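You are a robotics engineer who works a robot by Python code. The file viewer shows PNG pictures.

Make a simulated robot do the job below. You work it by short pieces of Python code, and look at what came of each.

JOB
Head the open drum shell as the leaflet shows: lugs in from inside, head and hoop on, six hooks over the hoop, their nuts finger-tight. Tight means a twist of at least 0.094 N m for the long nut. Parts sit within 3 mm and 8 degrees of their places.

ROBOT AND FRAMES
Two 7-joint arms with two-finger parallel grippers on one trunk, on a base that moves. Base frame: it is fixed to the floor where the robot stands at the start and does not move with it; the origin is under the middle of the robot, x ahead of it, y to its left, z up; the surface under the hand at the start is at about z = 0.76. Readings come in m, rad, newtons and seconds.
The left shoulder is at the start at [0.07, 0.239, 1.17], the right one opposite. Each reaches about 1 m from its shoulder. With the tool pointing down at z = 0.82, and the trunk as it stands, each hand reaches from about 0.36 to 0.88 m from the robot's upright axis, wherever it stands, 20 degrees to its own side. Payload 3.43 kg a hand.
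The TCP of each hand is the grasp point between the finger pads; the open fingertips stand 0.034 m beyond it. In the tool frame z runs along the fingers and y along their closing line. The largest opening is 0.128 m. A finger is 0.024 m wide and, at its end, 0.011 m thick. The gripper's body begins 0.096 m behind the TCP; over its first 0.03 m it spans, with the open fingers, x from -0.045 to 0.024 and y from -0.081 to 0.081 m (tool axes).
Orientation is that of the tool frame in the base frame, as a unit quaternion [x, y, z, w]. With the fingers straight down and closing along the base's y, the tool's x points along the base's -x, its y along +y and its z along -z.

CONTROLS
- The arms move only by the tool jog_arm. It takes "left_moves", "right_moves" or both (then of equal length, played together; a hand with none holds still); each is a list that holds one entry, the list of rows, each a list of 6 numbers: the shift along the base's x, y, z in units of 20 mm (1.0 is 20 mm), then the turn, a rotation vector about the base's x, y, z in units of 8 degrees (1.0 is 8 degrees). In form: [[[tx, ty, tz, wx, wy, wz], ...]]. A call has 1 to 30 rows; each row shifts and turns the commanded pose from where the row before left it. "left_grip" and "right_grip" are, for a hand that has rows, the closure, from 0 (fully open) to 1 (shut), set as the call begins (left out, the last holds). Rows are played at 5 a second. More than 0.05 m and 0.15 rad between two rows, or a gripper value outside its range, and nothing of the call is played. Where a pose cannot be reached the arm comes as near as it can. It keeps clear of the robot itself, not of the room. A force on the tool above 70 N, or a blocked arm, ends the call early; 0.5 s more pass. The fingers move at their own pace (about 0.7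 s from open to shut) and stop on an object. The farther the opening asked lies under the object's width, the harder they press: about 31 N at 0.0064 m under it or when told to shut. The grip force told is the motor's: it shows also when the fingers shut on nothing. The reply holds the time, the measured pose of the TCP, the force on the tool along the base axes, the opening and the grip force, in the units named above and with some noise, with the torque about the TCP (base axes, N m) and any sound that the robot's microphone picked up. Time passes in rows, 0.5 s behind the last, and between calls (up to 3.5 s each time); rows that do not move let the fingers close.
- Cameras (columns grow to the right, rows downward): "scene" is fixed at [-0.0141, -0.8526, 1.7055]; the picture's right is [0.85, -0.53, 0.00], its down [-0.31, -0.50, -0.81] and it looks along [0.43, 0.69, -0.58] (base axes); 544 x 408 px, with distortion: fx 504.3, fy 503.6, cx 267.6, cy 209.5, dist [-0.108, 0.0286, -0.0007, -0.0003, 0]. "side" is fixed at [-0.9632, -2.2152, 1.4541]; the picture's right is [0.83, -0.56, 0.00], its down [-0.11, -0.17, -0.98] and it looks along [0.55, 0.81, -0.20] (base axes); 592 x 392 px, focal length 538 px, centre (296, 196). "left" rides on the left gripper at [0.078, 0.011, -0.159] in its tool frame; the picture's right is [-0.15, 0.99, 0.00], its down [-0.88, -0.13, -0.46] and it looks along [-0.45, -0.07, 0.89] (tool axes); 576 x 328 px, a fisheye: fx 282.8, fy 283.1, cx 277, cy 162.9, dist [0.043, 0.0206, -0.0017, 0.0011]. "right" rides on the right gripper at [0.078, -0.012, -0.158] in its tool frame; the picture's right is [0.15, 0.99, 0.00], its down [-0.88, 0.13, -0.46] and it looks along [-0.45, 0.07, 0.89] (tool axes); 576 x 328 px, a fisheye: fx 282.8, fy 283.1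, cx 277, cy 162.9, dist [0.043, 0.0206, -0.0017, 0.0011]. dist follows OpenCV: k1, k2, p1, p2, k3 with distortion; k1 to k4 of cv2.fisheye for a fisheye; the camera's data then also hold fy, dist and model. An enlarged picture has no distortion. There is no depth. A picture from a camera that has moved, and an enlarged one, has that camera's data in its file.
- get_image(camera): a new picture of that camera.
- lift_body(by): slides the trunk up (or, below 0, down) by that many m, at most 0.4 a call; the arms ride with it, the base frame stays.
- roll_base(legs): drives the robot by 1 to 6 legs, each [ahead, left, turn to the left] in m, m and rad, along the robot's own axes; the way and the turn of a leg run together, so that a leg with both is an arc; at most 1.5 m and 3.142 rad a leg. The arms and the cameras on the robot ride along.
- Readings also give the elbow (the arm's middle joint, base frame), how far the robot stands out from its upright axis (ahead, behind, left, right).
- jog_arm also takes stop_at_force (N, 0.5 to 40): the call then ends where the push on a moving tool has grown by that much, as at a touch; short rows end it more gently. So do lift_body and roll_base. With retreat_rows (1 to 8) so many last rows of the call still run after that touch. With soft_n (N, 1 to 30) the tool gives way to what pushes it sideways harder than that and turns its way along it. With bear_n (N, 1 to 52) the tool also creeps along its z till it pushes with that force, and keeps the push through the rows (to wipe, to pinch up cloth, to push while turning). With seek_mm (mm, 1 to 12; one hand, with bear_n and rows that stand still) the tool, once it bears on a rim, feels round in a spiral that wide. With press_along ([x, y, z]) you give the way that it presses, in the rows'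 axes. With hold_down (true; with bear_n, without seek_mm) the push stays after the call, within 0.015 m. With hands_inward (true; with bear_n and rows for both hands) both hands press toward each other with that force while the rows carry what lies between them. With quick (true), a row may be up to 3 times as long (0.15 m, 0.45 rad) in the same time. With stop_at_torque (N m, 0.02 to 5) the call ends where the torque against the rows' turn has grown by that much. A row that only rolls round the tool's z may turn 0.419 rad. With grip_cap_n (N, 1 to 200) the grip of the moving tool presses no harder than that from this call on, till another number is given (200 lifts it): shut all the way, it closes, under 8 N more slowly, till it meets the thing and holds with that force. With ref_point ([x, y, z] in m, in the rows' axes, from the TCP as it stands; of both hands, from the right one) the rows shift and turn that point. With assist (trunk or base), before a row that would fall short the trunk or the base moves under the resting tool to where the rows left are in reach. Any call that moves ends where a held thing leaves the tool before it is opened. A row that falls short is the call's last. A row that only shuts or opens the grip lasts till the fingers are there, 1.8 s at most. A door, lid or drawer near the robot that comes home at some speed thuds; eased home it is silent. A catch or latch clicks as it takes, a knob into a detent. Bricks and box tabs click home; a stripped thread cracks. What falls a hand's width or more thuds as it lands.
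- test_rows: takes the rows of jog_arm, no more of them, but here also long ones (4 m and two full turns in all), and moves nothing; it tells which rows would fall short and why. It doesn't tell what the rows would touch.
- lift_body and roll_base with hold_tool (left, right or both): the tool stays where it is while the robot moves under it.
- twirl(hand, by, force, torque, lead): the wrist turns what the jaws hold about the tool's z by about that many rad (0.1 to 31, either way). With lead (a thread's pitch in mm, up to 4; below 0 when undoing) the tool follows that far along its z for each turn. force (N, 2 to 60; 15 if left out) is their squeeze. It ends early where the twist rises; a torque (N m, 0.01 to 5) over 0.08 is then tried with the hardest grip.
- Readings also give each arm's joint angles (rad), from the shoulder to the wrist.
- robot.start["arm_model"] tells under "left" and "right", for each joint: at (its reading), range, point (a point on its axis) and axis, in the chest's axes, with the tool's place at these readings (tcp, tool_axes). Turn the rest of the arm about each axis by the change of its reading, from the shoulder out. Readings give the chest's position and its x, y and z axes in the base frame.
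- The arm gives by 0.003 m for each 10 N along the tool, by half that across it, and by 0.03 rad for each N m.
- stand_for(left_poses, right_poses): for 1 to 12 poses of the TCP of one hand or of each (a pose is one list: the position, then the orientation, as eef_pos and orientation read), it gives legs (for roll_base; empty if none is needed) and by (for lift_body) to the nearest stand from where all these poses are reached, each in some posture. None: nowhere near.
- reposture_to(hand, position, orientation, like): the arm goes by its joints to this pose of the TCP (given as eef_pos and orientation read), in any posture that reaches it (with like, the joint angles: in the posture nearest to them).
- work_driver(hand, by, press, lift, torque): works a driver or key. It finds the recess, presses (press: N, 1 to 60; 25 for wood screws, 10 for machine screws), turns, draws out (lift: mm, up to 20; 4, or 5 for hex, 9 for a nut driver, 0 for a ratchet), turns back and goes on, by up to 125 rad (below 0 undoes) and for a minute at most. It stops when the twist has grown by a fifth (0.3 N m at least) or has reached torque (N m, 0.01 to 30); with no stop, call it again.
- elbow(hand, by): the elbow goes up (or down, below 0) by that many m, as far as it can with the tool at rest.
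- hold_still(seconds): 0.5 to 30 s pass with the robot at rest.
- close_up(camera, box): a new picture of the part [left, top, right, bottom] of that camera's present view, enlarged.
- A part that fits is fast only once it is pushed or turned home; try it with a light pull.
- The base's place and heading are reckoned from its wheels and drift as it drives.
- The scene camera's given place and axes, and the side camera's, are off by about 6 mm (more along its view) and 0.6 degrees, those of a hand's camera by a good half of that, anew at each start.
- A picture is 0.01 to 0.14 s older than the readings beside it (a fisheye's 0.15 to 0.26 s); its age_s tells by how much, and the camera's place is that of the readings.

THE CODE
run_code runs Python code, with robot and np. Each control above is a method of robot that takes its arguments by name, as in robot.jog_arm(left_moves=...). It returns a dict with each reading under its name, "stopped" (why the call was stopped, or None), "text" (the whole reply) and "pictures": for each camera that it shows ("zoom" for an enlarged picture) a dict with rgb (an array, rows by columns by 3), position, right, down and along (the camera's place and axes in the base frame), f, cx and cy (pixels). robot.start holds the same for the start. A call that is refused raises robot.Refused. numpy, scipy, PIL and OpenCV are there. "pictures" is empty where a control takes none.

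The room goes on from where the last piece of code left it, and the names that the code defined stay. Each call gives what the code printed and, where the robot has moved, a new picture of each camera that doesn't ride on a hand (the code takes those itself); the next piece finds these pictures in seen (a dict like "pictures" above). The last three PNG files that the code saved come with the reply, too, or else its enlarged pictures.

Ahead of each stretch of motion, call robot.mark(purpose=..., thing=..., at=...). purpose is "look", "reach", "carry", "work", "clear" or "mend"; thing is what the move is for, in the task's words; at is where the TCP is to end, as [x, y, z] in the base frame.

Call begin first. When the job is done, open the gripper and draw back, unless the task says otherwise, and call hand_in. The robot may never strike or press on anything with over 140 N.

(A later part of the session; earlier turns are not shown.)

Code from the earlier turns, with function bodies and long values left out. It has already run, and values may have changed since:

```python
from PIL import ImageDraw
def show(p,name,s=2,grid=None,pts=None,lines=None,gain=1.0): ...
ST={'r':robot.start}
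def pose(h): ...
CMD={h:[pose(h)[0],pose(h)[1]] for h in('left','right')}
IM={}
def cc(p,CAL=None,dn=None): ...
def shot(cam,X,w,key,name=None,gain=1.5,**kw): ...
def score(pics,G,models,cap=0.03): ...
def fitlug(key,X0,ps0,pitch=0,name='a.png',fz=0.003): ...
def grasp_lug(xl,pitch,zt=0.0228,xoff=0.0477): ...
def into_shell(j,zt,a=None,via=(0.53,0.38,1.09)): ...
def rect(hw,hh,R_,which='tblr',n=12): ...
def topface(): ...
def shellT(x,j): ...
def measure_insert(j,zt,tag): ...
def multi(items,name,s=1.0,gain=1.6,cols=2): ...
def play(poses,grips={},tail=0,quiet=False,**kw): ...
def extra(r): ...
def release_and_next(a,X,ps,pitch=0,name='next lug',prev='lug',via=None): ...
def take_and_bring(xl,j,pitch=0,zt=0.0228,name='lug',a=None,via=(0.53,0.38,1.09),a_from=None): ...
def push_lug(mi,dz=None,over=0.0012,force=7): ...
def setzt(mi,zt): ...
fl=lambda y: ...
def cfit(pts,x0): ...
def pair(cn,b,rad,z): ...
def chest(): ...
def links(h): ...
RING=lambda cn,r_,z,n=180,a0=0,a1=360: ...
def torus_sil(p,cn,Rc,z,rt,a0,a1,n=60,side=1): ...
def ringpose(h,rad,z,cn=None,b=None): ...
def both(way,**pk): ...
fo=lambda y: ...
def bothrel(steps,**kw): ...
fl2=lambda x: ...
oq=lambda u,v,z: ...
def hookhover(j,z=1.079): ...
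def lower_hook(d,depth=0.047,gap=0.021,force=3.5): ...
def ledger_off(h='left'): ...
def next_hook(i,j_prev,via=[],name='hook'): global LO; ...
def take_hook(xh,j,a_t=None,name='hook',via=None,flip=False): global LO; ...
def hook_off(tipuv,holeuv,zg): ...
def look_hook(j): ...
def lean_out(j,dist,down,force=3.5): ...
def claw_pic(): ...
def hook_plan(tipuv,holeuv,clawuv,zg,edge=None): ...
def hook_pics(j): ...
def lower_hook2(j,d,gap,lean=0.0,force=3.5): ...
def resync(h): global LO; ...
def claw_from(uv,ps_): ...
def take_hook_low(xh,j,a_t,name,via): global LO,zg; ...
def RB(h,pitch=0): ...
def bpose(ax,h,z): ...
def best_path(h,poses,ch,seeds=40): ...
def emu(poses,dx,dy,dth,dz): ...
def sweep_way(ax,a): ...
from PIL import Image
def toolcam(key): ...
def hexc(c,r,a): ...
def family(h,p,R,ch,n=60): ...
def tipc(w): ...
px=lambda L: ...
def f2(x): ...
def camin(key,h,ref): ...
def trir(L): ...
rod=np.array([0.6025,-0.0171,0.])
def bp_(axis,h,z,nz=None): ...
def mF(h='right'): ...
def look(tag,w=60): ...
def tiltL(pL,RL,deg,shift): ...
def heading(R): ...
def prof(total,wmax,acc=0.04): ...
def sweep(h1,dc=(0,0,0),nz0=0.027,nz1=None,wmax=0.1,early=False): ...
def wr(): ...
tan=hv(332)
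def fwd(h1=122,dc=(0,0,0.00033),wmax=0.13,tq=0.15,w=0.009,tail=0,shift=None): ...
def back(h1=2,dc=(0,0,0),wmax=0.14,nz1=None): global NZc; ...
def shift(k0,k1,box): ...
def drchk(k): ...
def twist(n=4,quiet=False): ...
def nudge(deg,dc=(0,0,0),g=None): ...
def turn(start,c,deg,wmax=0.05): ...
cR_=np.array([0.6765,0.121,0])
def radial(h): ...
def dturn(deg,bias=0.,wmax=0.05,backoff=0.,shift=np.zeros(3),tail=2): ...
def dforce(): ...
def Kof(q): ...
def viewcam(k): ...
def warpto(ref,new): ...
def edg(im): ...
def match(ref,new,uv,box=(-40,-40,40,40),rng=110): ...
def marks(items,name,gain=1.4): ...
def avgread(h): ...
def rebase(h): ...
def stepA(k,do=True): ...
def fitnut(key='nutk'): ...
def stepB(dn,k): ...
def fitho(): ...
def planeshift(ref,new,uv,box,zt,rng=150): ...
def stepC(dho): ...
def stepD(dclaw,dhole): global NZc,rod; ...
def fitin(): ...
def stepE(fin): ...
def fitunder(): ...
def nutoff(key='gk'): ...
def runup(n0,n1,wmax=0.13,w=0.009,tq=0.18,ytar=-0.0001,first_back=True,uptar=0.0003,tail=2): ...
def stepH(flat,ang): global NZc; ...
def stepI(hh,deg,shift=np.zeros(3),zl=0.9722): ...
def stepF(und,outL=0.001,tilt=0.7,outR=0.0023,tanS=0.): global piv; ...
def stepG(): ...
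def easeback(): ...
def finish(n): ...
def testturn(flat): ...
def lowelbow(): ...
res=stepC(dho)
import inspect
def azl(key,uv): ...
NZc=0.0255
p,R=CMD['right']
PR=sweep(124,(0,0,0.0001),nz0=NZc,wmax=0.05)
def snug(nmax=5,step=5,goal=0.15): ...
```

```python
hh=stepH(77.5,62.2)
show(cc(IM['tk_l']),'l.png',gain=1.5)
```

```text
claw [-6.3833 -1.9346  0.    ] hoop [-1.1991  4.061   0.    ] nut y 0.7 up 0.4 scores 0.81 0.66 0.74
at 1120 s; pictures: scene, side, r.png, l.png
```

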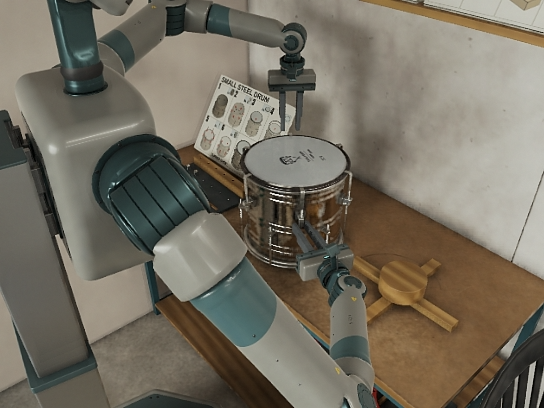

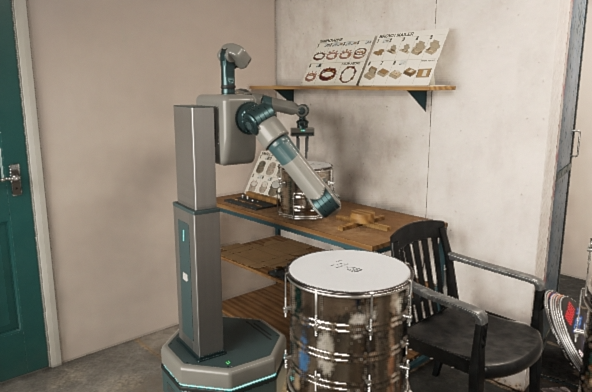

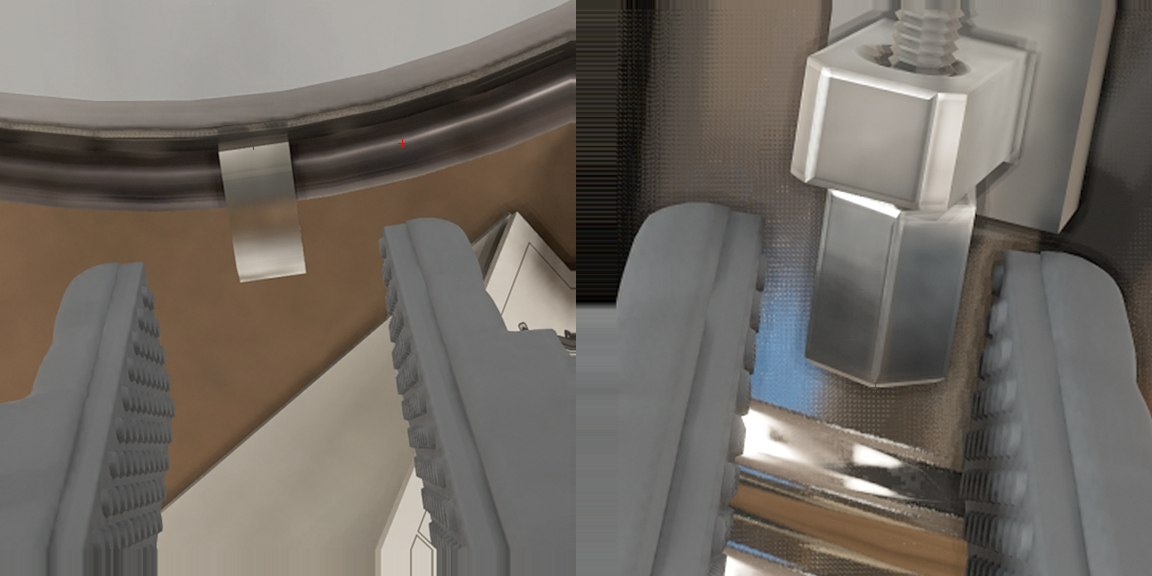

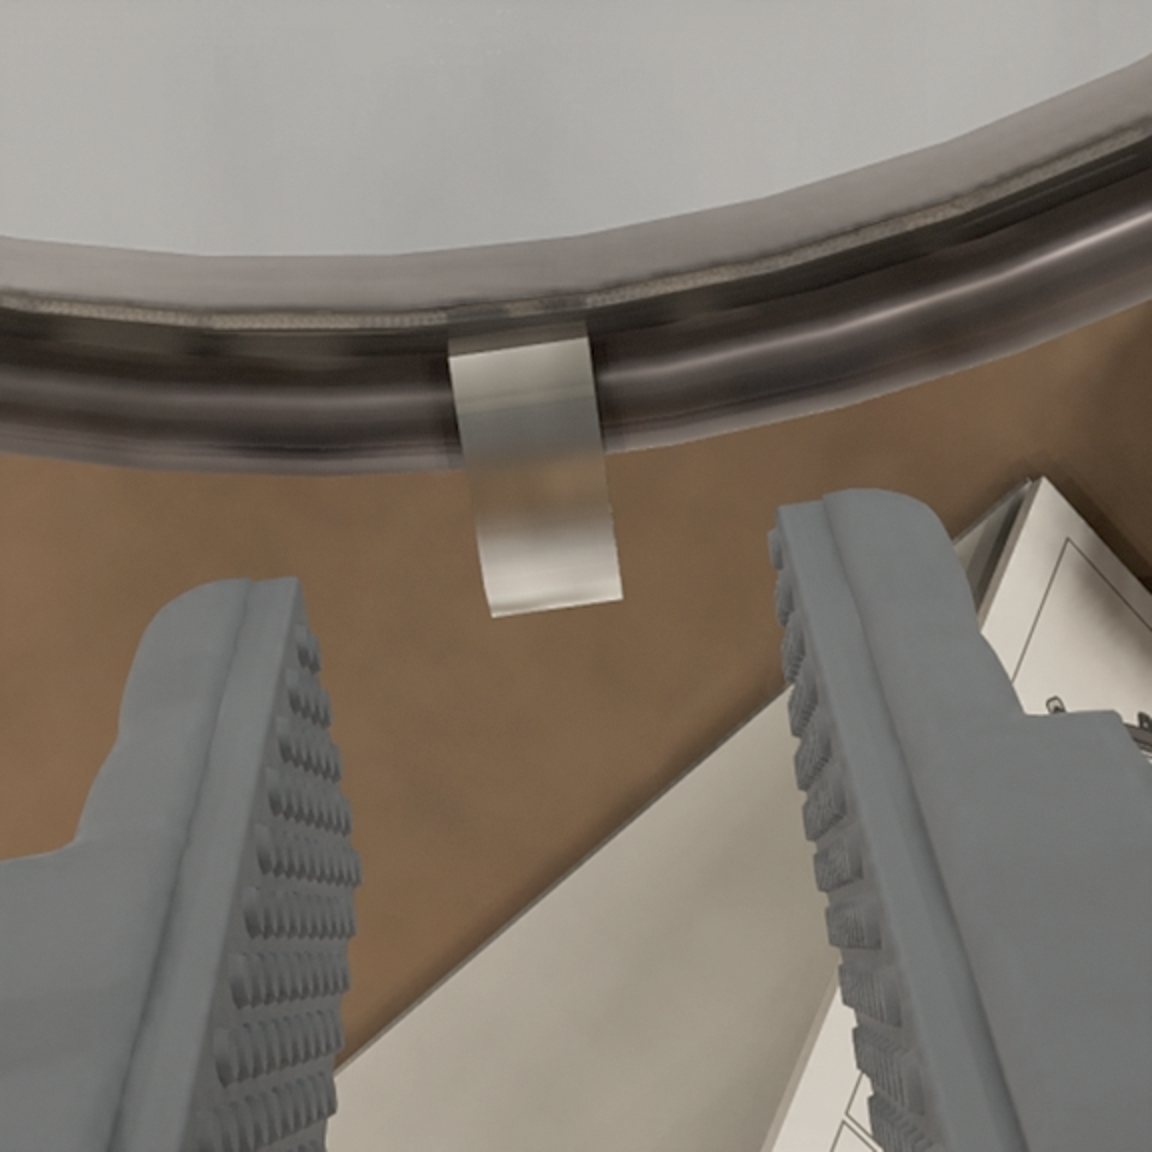

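```python
multi([cc(IM['t1l']),cc(IM['tk_l'])],'l.png',s=1.5)
shot('scene',np.r_[cR_[:2],1.0],130,'sc1','z.png')
print(IM['t1l']['tcp'],IM['tk_l']['tcp'])
```

```text
[0.7561 0.2669 1.0712] [0.7543 0.2649 1.0701]
at 1120 s; pictures: l.png, z.png
```

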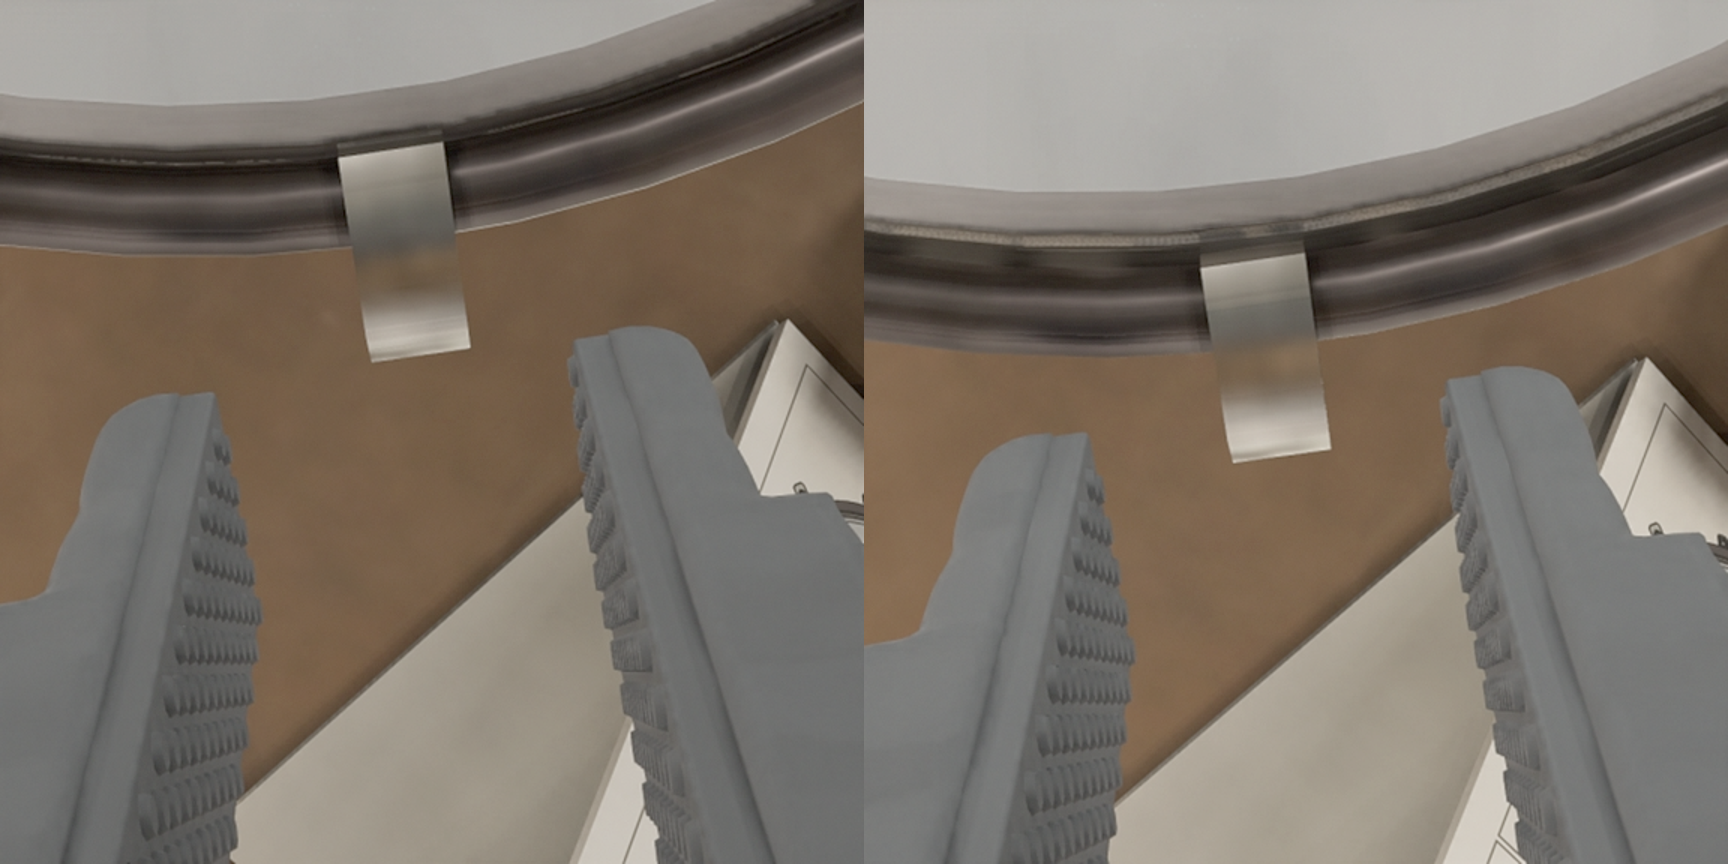

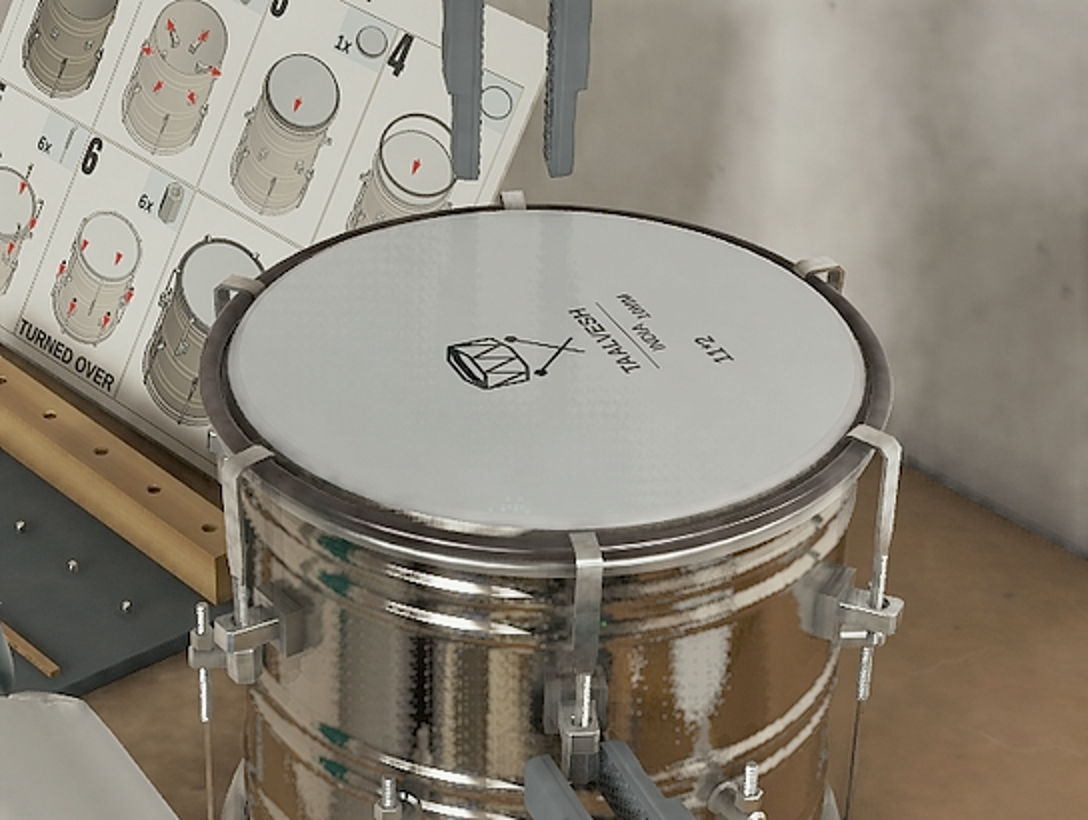

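```python
hh=(hh[0],np.array([-0.0062,0,0]),hh[2],hh[3],hh[4])
okI=stepI(hh,-61.8,zl=0.9735)
print(okI);twist(0) if False else wr()
```

```text
l t 1122.7 p [0.7536 0.2666 0.9729] psi 63.3 F [-0.35, 0.3, 0.06] T [0.04, -0.07, -0.01] w 0.0133 31.1 err [ 0.8 -0.3 -0.6] [ 1.1 -0.3  1.1] rows 1
r t 1122.7 p [ 0.5946 -0.0445  0.918 ] psi -51.1 F [-0.53, 0.18, -0.16] T [0.01, -0.02, 0.0] w 0.0121 30.5 err [ 0.   0.8 -1.2] [-0.1 -0.1  0.4] rows 1
  >> stops so far: 1
left ang 1.6 F out 0.3 ccw -0.0 z 1.0 T [-0.01, 0.01, -0.09] w 0.0133 
right ang 180.7 F out -1.4 ccw -1.6 z 0.0 T [-0.11, 0.02, -0.11] w 0.0121 
True
t 1128 hd 16.9  Fr out -2.1 tan 0.5 z 0.0 | Tz(nut) -0.14 Tpitch 0.05 Troll -0.10 | Fl out -0.2 tan 0.3 z 1.0 Tl [-0.01, 0.01, -0.09] w 0.0121 err [ 0.8  2.2 -1.8]
at 1128 s; pictures: scene, side, z.png
```

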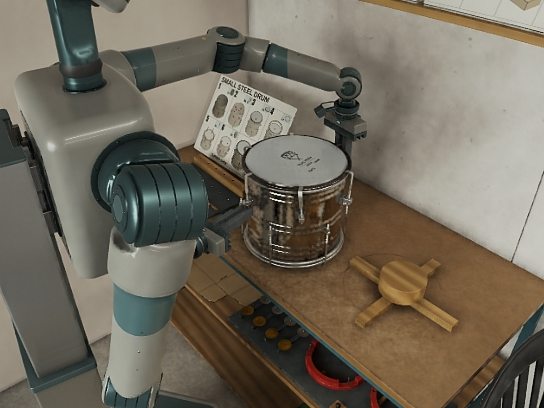

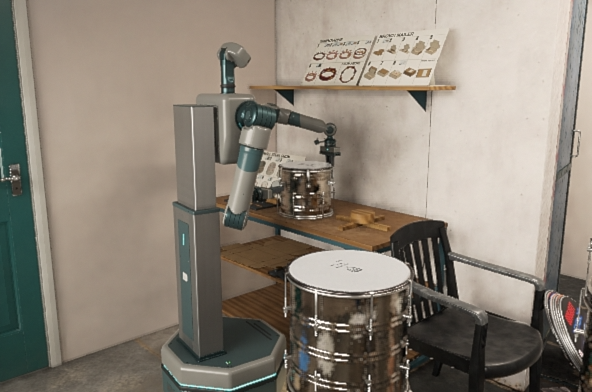

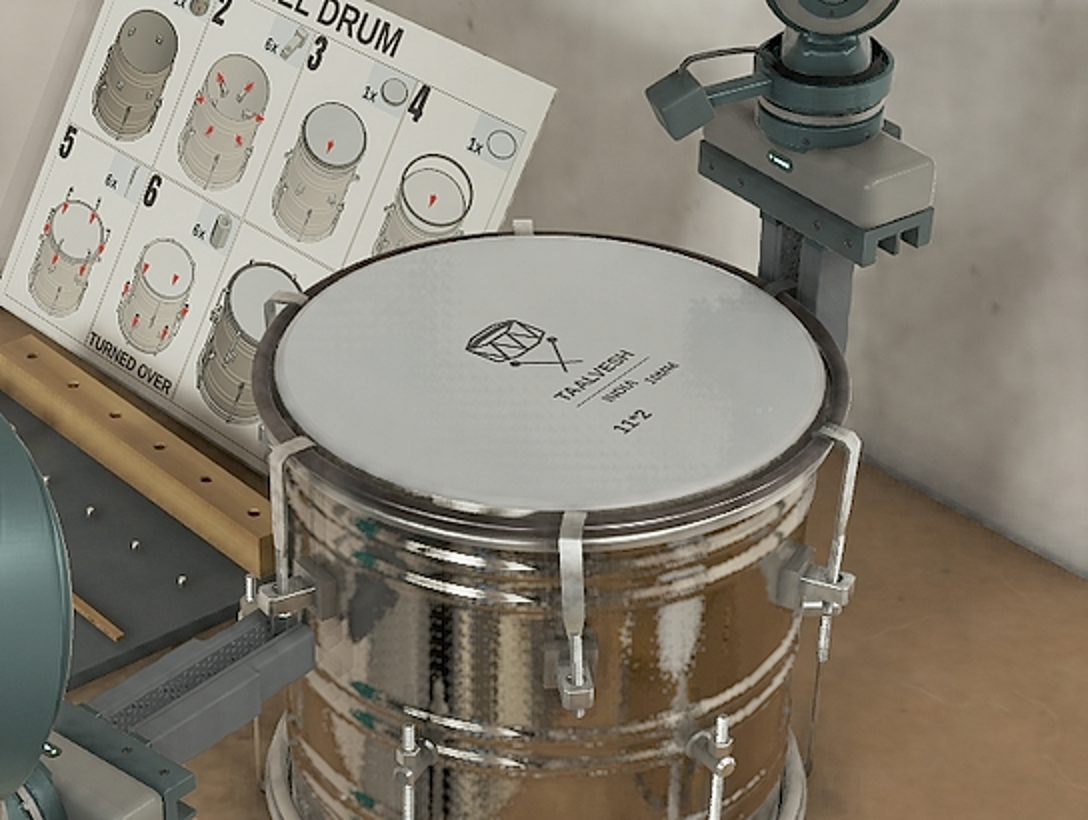

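```python
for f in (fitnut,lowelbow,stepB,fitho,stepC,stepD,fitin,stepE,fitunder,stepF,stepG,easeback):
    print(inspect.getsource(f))
twist(1)
res=stepA(2)
if res is None:
    dn,s=fitnut();print(dn,s)
```

```text
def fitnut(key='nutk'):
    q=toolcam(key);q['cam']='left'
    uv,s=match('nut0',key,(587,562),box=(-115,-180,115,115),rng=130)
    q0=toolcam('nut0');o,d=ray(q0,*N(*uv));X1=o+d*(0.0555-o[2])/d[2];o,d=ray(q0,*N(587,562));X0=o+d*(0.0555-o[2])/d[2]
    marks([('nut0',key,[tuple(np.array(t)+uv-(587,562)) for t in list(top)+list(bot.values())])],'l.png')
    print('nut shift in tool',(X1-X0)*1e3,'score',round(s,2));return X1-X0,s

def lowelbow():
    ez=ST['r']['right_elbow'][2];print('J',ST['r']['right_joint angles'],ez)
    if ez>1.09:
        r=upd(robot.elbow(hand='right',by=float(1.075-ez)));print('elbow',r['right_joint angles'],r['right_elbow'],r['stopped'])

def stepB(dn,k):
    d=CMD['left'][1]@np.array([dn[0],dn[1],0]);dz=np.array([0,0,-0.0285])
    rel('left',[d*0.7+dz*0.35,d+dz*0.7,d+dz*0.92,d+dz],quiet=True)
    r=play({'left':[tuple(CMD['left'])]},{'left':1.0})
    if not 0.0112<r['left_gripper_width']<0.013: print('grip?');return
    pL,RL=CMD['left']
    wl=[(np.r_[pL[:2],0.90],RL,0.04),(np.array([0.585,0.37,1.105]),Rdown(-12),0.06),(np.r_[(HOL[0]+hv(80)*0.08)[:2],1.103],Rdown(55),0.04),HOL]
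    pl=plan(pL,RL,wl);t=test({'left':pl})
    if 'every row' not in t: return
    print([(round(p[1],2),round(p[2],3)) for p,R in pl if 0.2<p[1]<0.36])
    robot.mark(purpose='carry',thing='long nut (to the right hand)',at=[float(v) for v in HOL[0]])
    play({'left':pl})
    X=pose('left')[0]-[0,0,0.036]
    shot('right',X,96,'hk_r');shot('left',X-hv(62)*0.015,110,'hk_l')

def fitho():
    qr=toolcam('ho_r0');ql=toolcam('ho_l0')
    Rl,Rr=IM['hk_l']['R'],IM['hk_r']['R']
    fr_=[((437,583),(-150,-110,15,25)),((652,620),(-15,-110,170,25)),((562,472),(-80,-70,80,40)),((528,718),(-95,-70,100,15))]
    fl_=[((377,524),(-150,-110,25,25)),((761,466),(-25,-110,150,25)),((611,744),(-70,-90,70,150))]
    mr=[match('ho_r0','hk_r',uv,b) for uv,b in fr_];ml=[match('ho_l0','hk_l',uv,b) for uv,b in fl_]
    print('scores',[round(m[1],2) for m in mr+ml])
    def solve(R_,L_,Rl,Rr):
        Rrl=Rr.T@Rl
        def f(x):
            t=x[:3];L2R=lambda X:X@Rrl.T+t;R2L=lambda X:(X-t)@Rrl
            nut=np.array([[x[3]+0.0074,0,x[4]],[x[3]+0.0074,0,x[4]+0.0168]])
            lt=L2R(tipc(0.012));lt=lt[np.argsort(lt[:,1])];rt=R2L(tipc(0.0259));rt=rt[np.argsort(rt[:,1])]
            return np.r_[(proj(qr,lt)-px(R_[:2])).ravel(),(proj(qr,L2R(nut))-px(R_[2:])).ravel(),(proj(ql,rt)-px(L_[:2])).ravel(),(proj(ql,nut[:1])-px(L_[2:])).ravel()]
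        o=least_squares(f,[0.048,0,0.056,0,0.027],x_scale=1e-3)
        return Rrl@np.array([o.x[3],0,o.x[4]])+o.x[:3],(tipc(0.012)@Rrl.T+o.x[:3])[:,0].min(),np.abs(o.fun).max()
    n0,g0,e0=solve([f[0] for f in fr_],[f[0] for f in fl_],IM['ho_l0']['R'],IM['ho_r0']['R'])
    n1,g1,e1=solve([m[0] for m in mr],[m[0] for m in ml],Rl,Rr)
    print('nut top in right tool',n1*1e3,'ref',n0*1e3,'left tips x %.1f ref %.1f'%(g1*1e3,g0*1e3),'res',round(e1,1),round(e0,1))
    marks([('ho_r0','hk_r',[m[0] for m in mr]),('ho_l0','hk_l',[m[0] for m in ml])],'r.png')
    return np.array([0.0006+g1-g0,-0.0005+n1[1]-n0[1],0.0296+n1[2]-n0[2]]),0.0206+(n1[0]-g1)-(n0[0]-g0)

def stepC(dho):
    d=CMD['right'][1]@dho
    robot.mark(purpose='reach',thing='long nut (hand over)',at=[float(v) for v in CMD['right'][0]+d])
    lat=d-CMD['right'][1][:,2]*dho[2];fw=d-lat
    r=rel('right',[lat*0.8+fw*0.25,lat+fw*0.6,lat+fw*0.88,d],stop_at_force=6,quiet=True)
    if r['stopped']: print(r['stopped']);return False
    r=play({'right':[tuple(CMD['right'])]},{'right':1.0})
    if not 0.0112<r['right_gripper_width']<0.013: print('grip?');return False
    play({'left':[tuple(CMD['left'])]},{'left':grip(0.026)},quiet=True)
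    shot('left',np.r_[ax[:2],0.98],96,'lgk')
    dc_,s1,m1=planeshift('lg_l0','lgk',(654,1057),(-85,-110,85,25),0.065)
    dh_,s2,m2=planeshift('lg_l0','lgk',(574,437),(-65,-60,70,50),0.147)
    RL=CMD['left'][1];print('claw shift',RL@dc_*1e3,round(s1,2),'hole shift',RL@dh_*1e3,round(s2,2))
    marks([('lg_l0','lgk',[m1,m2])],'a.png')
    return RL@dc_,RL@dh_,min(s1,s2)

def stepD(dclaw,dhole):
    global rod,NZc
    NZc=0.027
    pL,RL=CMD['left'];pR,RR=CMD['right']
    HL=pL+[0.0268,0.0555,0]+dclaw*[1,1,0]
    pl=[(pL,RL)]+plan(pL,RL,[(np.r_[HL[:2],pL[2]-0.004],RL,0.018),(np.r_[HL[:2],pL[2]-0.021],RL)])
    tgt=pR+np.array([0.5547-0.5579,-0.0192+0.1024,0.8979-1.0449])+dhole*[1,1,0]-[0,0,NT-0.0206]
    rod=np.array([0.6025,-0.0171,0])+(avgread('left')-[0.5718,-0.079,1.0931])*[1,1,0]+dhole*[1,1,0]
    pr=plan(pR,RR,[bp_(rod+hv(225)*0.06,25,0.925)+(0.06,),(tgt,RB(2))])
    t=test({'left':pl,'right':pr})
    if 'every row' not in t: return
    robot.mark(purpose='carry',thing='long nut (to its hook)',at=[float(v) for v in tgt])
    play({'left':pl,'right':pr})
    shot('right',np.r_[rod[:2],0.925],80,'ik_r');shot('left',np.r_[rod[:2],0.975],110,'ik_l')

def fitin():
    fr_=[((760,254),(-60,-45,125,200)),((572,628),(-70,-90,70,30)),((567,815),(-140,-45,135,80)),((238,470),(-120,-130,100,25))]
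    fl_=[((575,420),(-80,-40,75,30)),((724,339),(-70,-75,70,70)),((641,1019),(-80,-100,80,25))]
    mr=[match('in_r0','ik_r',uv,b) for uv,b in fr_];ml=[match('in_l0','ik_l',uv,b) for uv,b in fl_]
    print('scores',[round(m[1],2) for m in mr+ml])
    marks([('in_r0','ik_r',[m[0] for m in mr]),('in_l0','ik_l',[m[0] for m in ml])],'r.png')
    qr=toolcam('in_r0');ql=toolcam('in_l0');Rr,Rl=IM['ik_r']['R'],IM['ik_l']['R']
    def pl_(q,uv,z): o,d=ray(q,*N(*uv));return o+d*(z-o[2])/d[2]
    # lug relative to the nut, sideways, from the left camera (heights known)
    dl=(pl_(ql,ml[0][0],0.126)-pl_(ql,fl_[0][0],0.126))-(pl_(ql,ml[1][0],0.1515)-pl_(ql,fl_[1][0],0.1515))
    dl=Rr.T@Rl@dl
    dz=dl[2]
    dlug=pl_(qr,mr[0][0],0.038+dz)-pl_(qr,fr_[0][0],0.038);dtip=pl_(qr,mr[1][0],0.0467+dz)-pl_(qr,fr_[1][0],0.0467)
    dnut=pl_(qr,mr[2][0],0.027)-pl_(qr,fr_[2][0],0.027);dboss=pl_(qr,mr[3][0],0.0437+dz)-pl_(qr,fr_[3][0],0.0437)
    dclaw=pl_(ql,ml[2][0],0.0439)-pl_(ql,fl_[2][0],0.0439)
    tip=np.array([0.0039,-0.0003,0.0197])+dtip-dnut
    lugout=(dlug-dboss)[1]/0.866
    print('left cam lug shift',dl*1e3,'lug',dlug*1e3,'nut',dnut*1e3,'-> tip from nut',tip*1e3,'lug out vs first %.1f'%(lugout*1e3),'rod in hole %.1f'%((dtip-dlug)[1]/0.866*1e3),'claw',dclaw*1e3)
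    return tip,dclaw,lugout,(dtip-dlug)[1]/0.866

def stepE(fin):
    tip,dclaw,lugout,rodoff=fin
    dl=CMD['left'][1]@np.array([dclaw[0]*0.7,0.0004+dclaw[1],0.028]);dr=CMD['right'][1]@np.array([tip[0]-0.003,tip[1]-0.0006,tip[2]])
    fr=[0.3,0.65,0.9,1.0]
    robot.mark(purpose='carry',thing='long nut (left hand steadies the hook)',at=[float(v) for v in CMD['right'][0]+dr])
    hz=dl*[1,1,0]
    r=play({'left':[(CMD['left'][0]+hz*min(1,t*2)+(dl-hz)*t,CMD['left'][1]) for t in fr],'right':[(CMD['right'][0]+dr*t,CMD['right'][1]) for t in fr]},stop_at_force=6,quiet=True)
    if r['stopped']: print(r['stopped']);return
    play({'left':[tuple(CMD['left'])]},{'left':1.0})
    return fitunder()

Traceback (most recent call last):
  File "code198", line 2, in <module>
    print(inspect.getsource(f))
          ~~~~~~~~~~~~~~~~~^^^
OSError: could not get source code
at 1128 s; pictures: none, as the robot has not moved
```

```python
twist(1)
res=stepA(2)
if res is None:
    dn,s=fitnut();print(dn,s)
```

```text
hd 17.1 twist 0.121 (raw [-0.11 -0.09]) F out -2.3 tan 1.2 z -0.4 | left Tz -0.045 F out 0.8 tan 0.3 z 1.0 w 0.0121
test: every row is in reach
l t 1135.7 p [0.5721 0.5798 0.8435] psi -21.8 F [0.6, -0.2, -0.5] T [0.01, 0.02, -0.01] w 0.0283 0.1 err [ 0.1 -1.6 -1. ] [-0.3 -0.9  1.2] rows 26
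r t 1135.7 p [ 0.5458 -0.1281  1.0492] psi -130.5 F [0.4, -0.2, -0.4] T [0.01, -0.01, -0.01] w 0.0264 0.1 err [0.3 0.  2.6] [-0.2  0.2  0.1] rows 26
  >> stops so far: 1
nut shift in tool [1.5341 1.6682 0.    ] score 0.82
[0.0015 0.0017 0.    ] 0.8210858106613159
at 1136 s; pictures: scene, side, l.png
```

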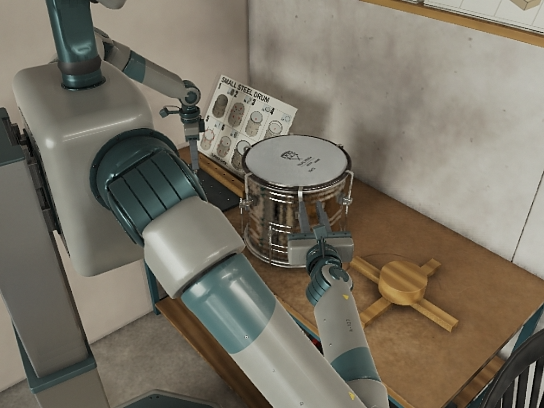

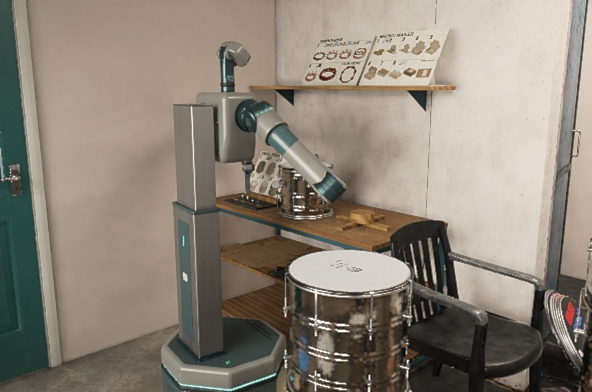

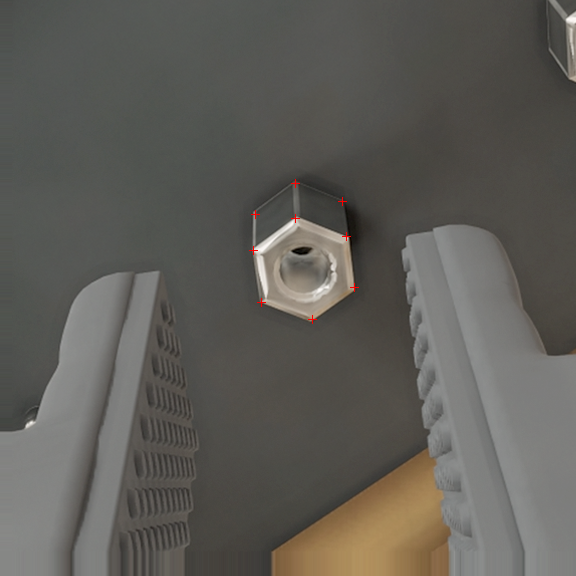

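```python
lowelbow();stepB(dn,2);dho,NT=fitho();print(dho,NT)
```

```text
J [0.351, 0.939, -0.991, 2.262, -0.37, -0.031, -1.995] 1.0692
l t 1137.6 p [0.5718 0.5827 0.8162] psi -21.8 F [-0.01, -0.01, -0.41] T [-0.01, -0.02, 0.02] w 0.0124 30.8 err [ 0.5 -0.8  0.2] [-0.4 -0.9  1.2] rows 1
  >> stops so far: 1
test: every row is in reach
[(np.float64(0.34), np.float64(1.102)), (np.float64(0.3), np.float64(1.105)), (np.float64(0.26), np.float64(1.104)), (np.float64(0.22), np.float64(1.104))]
l t 1143.5 p [ 0.5712 -0.0795  1.0937] psi 63.2 F [0.6, -0.5, -0.7] T [-0.04, 0.01, -0.03] w 0.0124 30.8 err [-0.8 -0.5  0.7] [ 0.9 -0.2  1.2] rows 23
  >> stops so far: 1
scores [0.71, 0.78, 0.93, 0.66, 0.93, 0.91, 0.72]
nut top in right tool [20.4208 -0.5557 57.0185] ref [21.1746 -0.5332 56.5412] left tips x 13.2 ref 14.0 res 2.5 2.4
[-0.0002 -0.0005  0.0301] 0.020635166808321052
at 1143 s; pictures: scene, side, r.png
```

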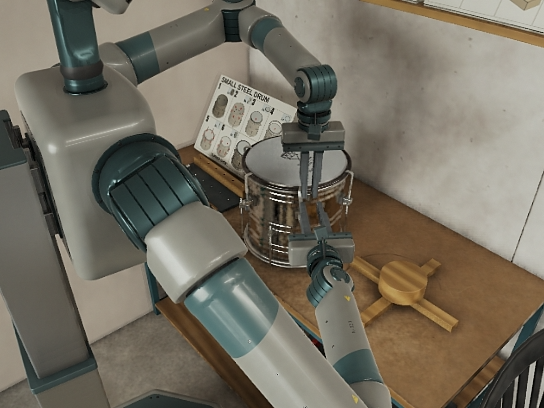

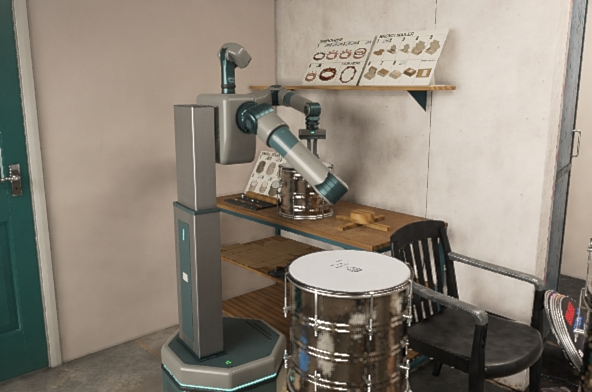

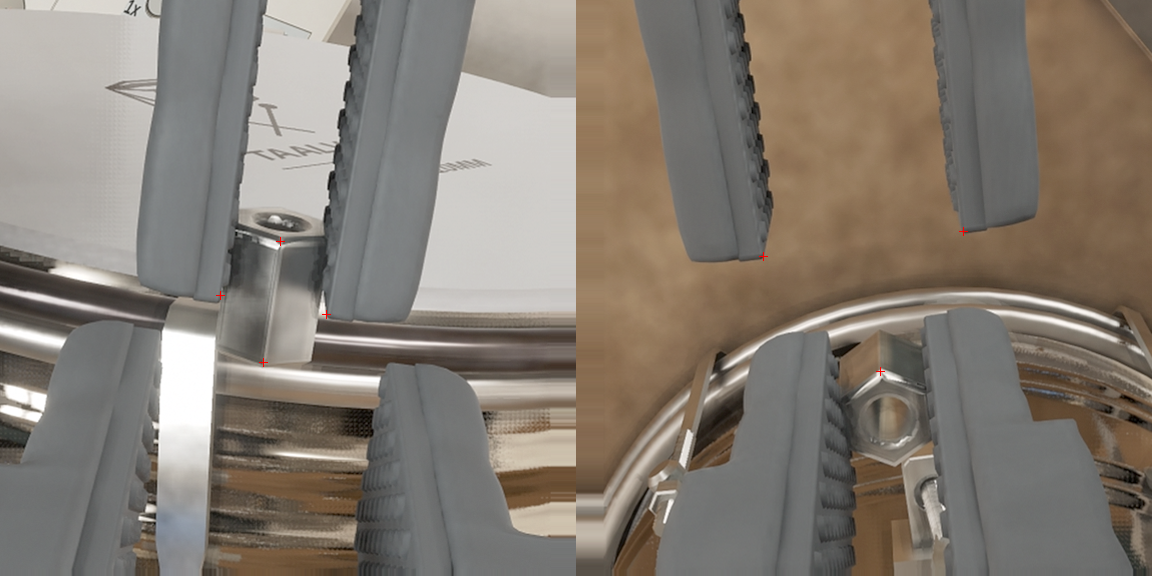

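```python
res=stepC(dho);print(res)
```

```text
r t 1146.6 p [ 0.5613 -0.1016  1.0474] psi -149.0 F [-0.44, 0.62, -0.23] T [-0.08, 0.0, 0.01] w 0.0123 31.0 err [ 2.1 -0.3  1. ] [-0.1  0.1 -0. ] rows 1
  >> stops so far: 1
claw shift [-1.8149  0.629  -0.    ] 0.35 hole shift [-0.6866 -1.6405  0.    ] 0.63
(array([-0.0018,  0.0006, -0.    ]), array([-0.0007, -0.0016,  0.    ]), 0.35378798842430115)
at 1147 s; pictures: scene, side, a.png
```

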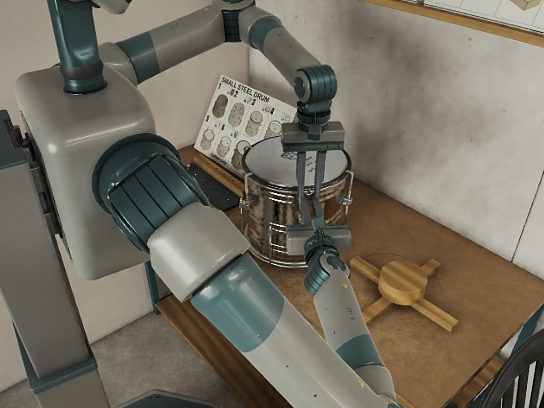

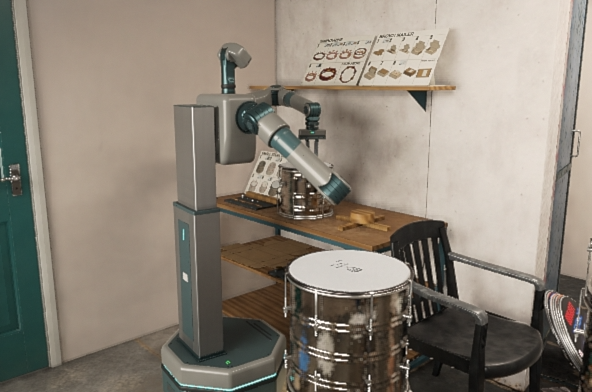

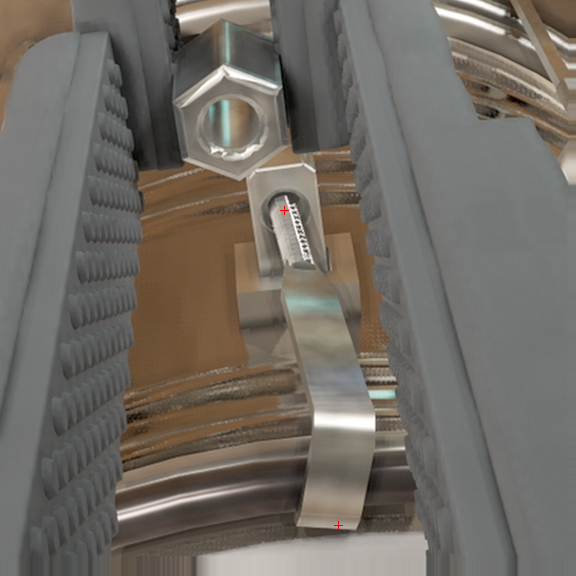

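```python
a_=np.asarray(IM['lg_l0']['rgb']);b_=warpto('lg_l0','lgk')
im=np.concatenate([a_,b_],1).astype(float);im=(255*(im/255)**(1/1.5)).astype(np.uint8)
im=Image.fromarray(im).resize((2304*3//4,1152*3//4),Image.BICUBIC);d=ImageDraw.Draw(im)
for u,v in((654,1057),(574,437)):
    for o in(0,1152):
        x,y=(u+o)*.75,v*.75;d.line([x-5,y,x+5,y],fill=(255,0,0));d.line([x,y-5,x,y+5],fill=(255,0,0))
im.save('a.png')
shot('left',np.r_[rod[:2],1.0],130,'lgk2','l.png')
shot('right',np.r_[rod[:2],1.0],130,'lgk3','r.png')
```

```text
at 1147 s; pictures: a.png, l.png, r.png
```

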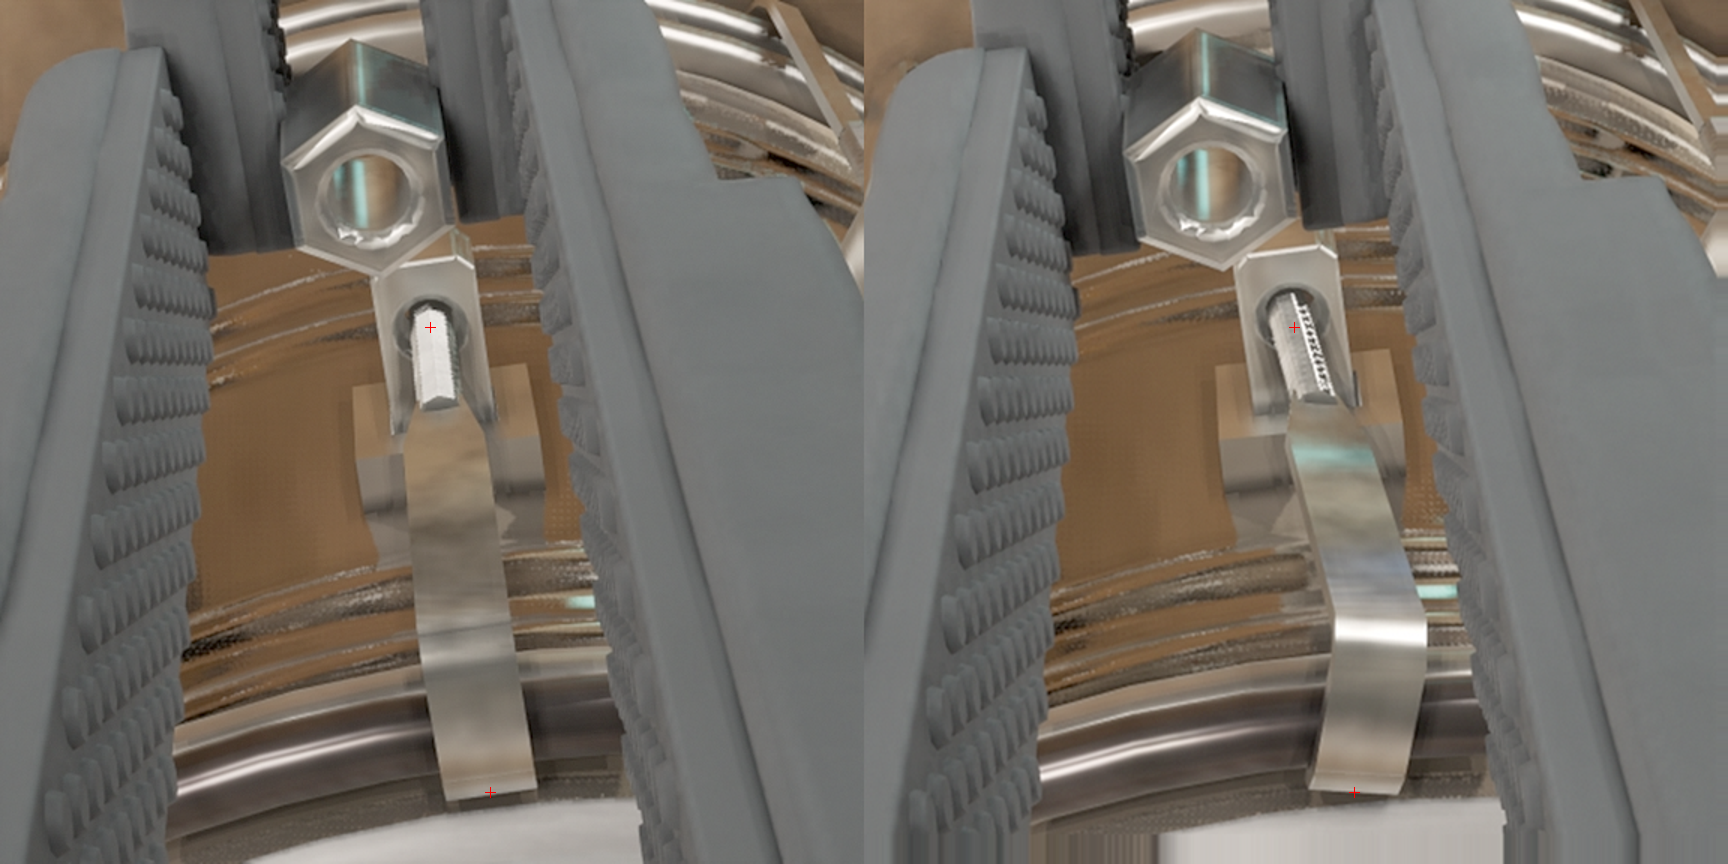

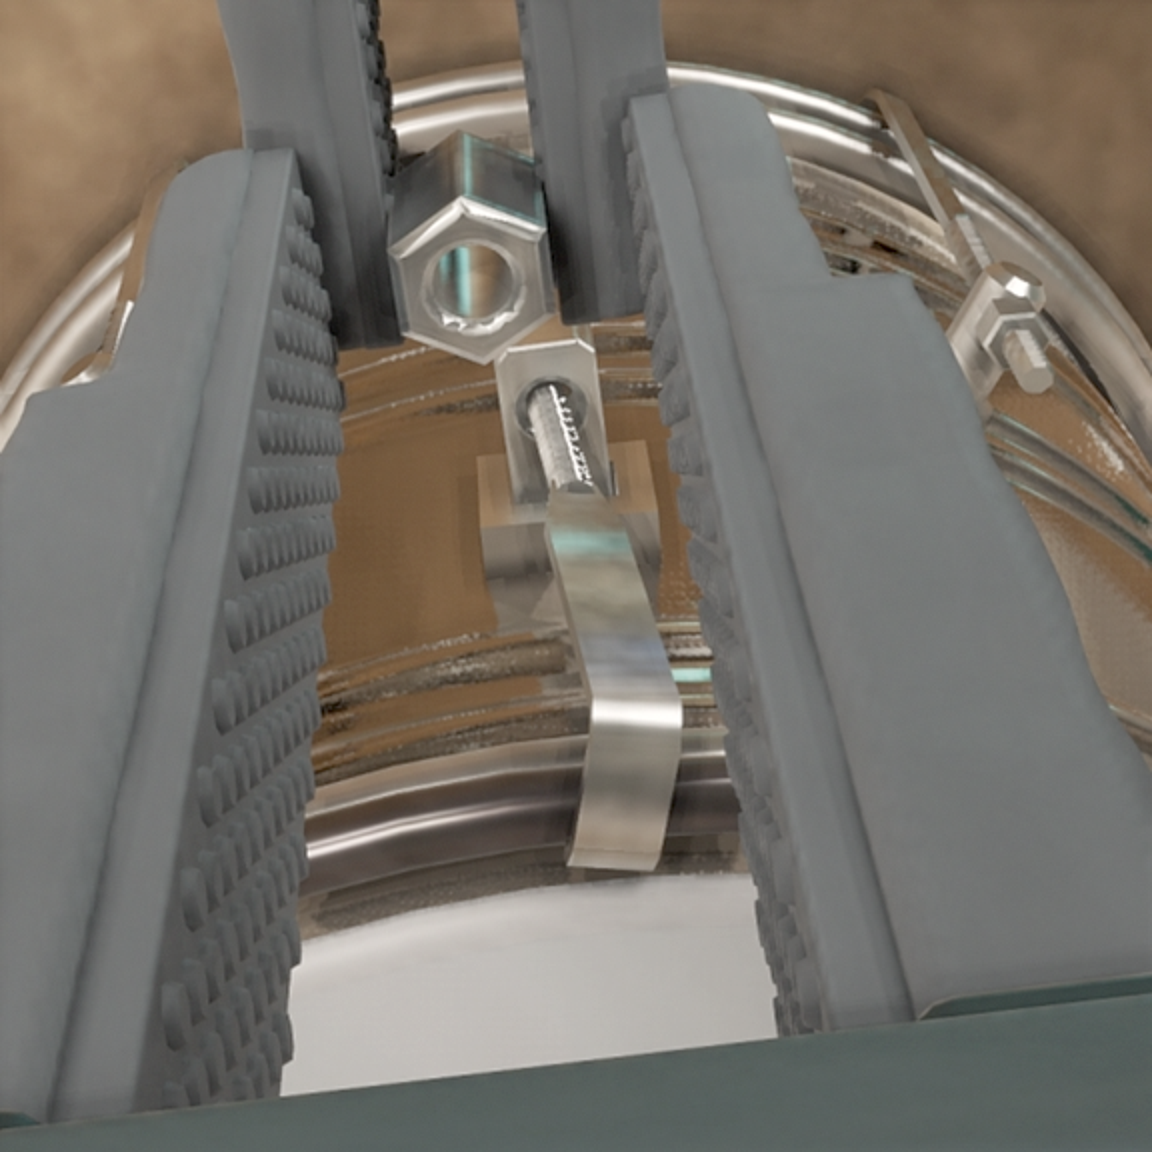

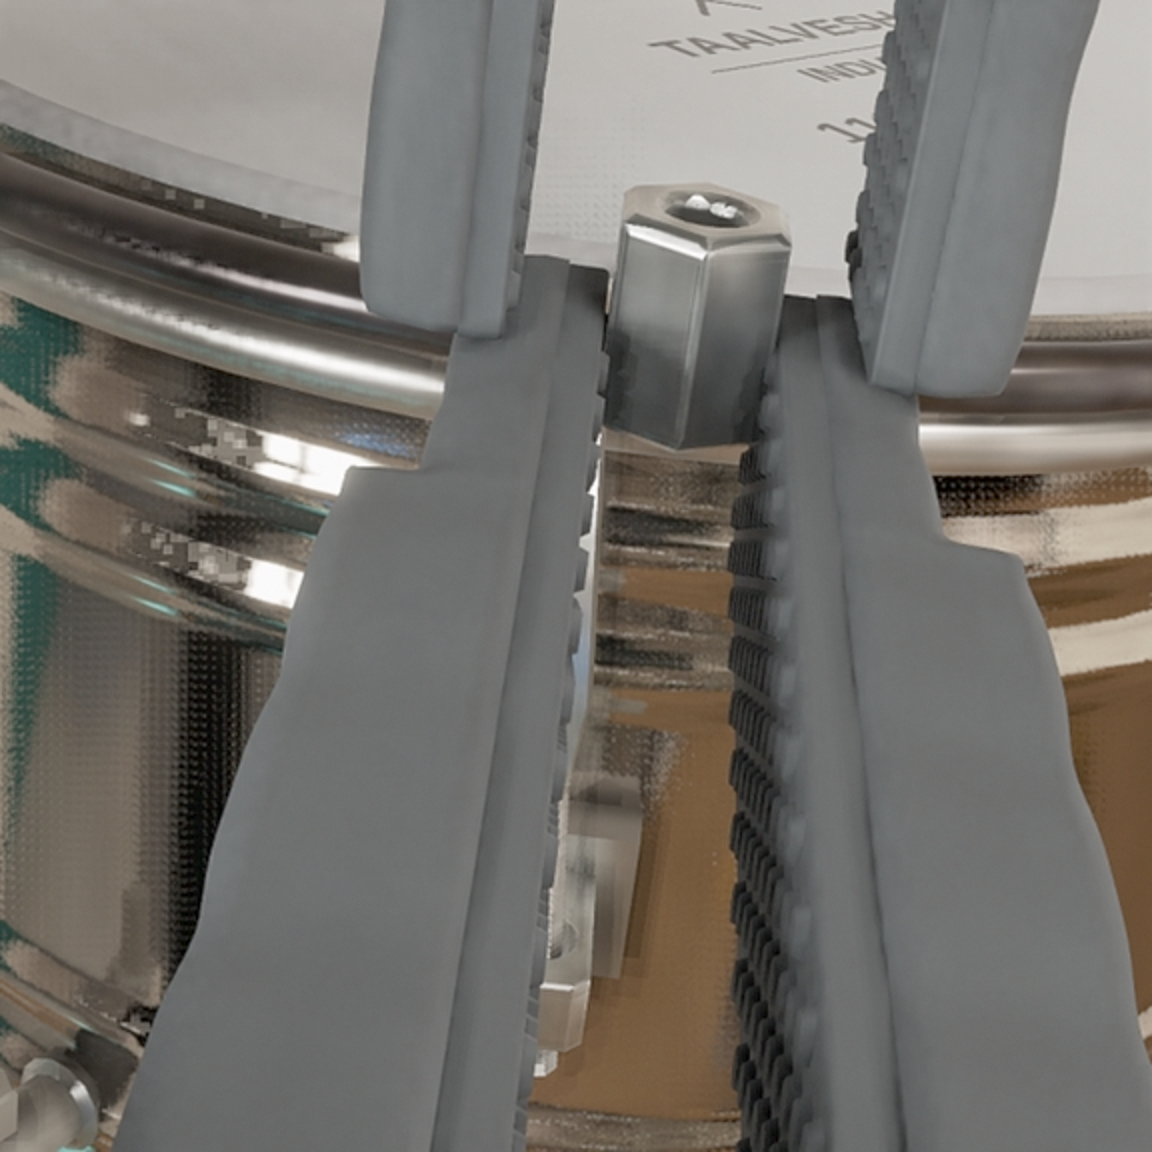

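```python
stepD(np.array([-0.0005,-0.0005,0]),res[1]);fin=fitin()
multi([cc(IM['in_l0']),cc(IM['ik_l'])],'l.png',s=1.5)
```

```text
test: every row is in reach
l t 1151.0 p [ 0.598  -0.0244  1.0712] psi 63.2 F [-0.4, -0.9, -0.5] T [0.0, -0.04, 0.0] w 0.0264 0.0 err [-0.3 -0.4 -0.8] [ 1.1 -0.3  1.2] rows 11
r t 1151.0 p [ 0.5572 -0.0203  0.9004] psi -88.9 F [0.3, -0.1, -0.7] T [0.0, -0.01, -0.02] w 0.0123 31.1 err [ 1.9 -0.6  1. ] [-0.2 -0.   0.3] rows 11
  >> stops so far: 1
scores [0.91, 0.44, 0.84, 0.8, 0.76, 0.83, 0.28]
left cam lug shift [ 0.0766 -3.6166  0.6433] lug [-0.7311 -3.543   0.6433] nut [-0.1509  0.1402  0.    ] -> tip from nut [ 4.6689 -3.2537 20.3433] lug out vs first 0.3 rod in hole 0.8 claw [-3.0344  2.7431  0.    ]
at 1151 s; pictures: scene, side, r.png, l.png
```

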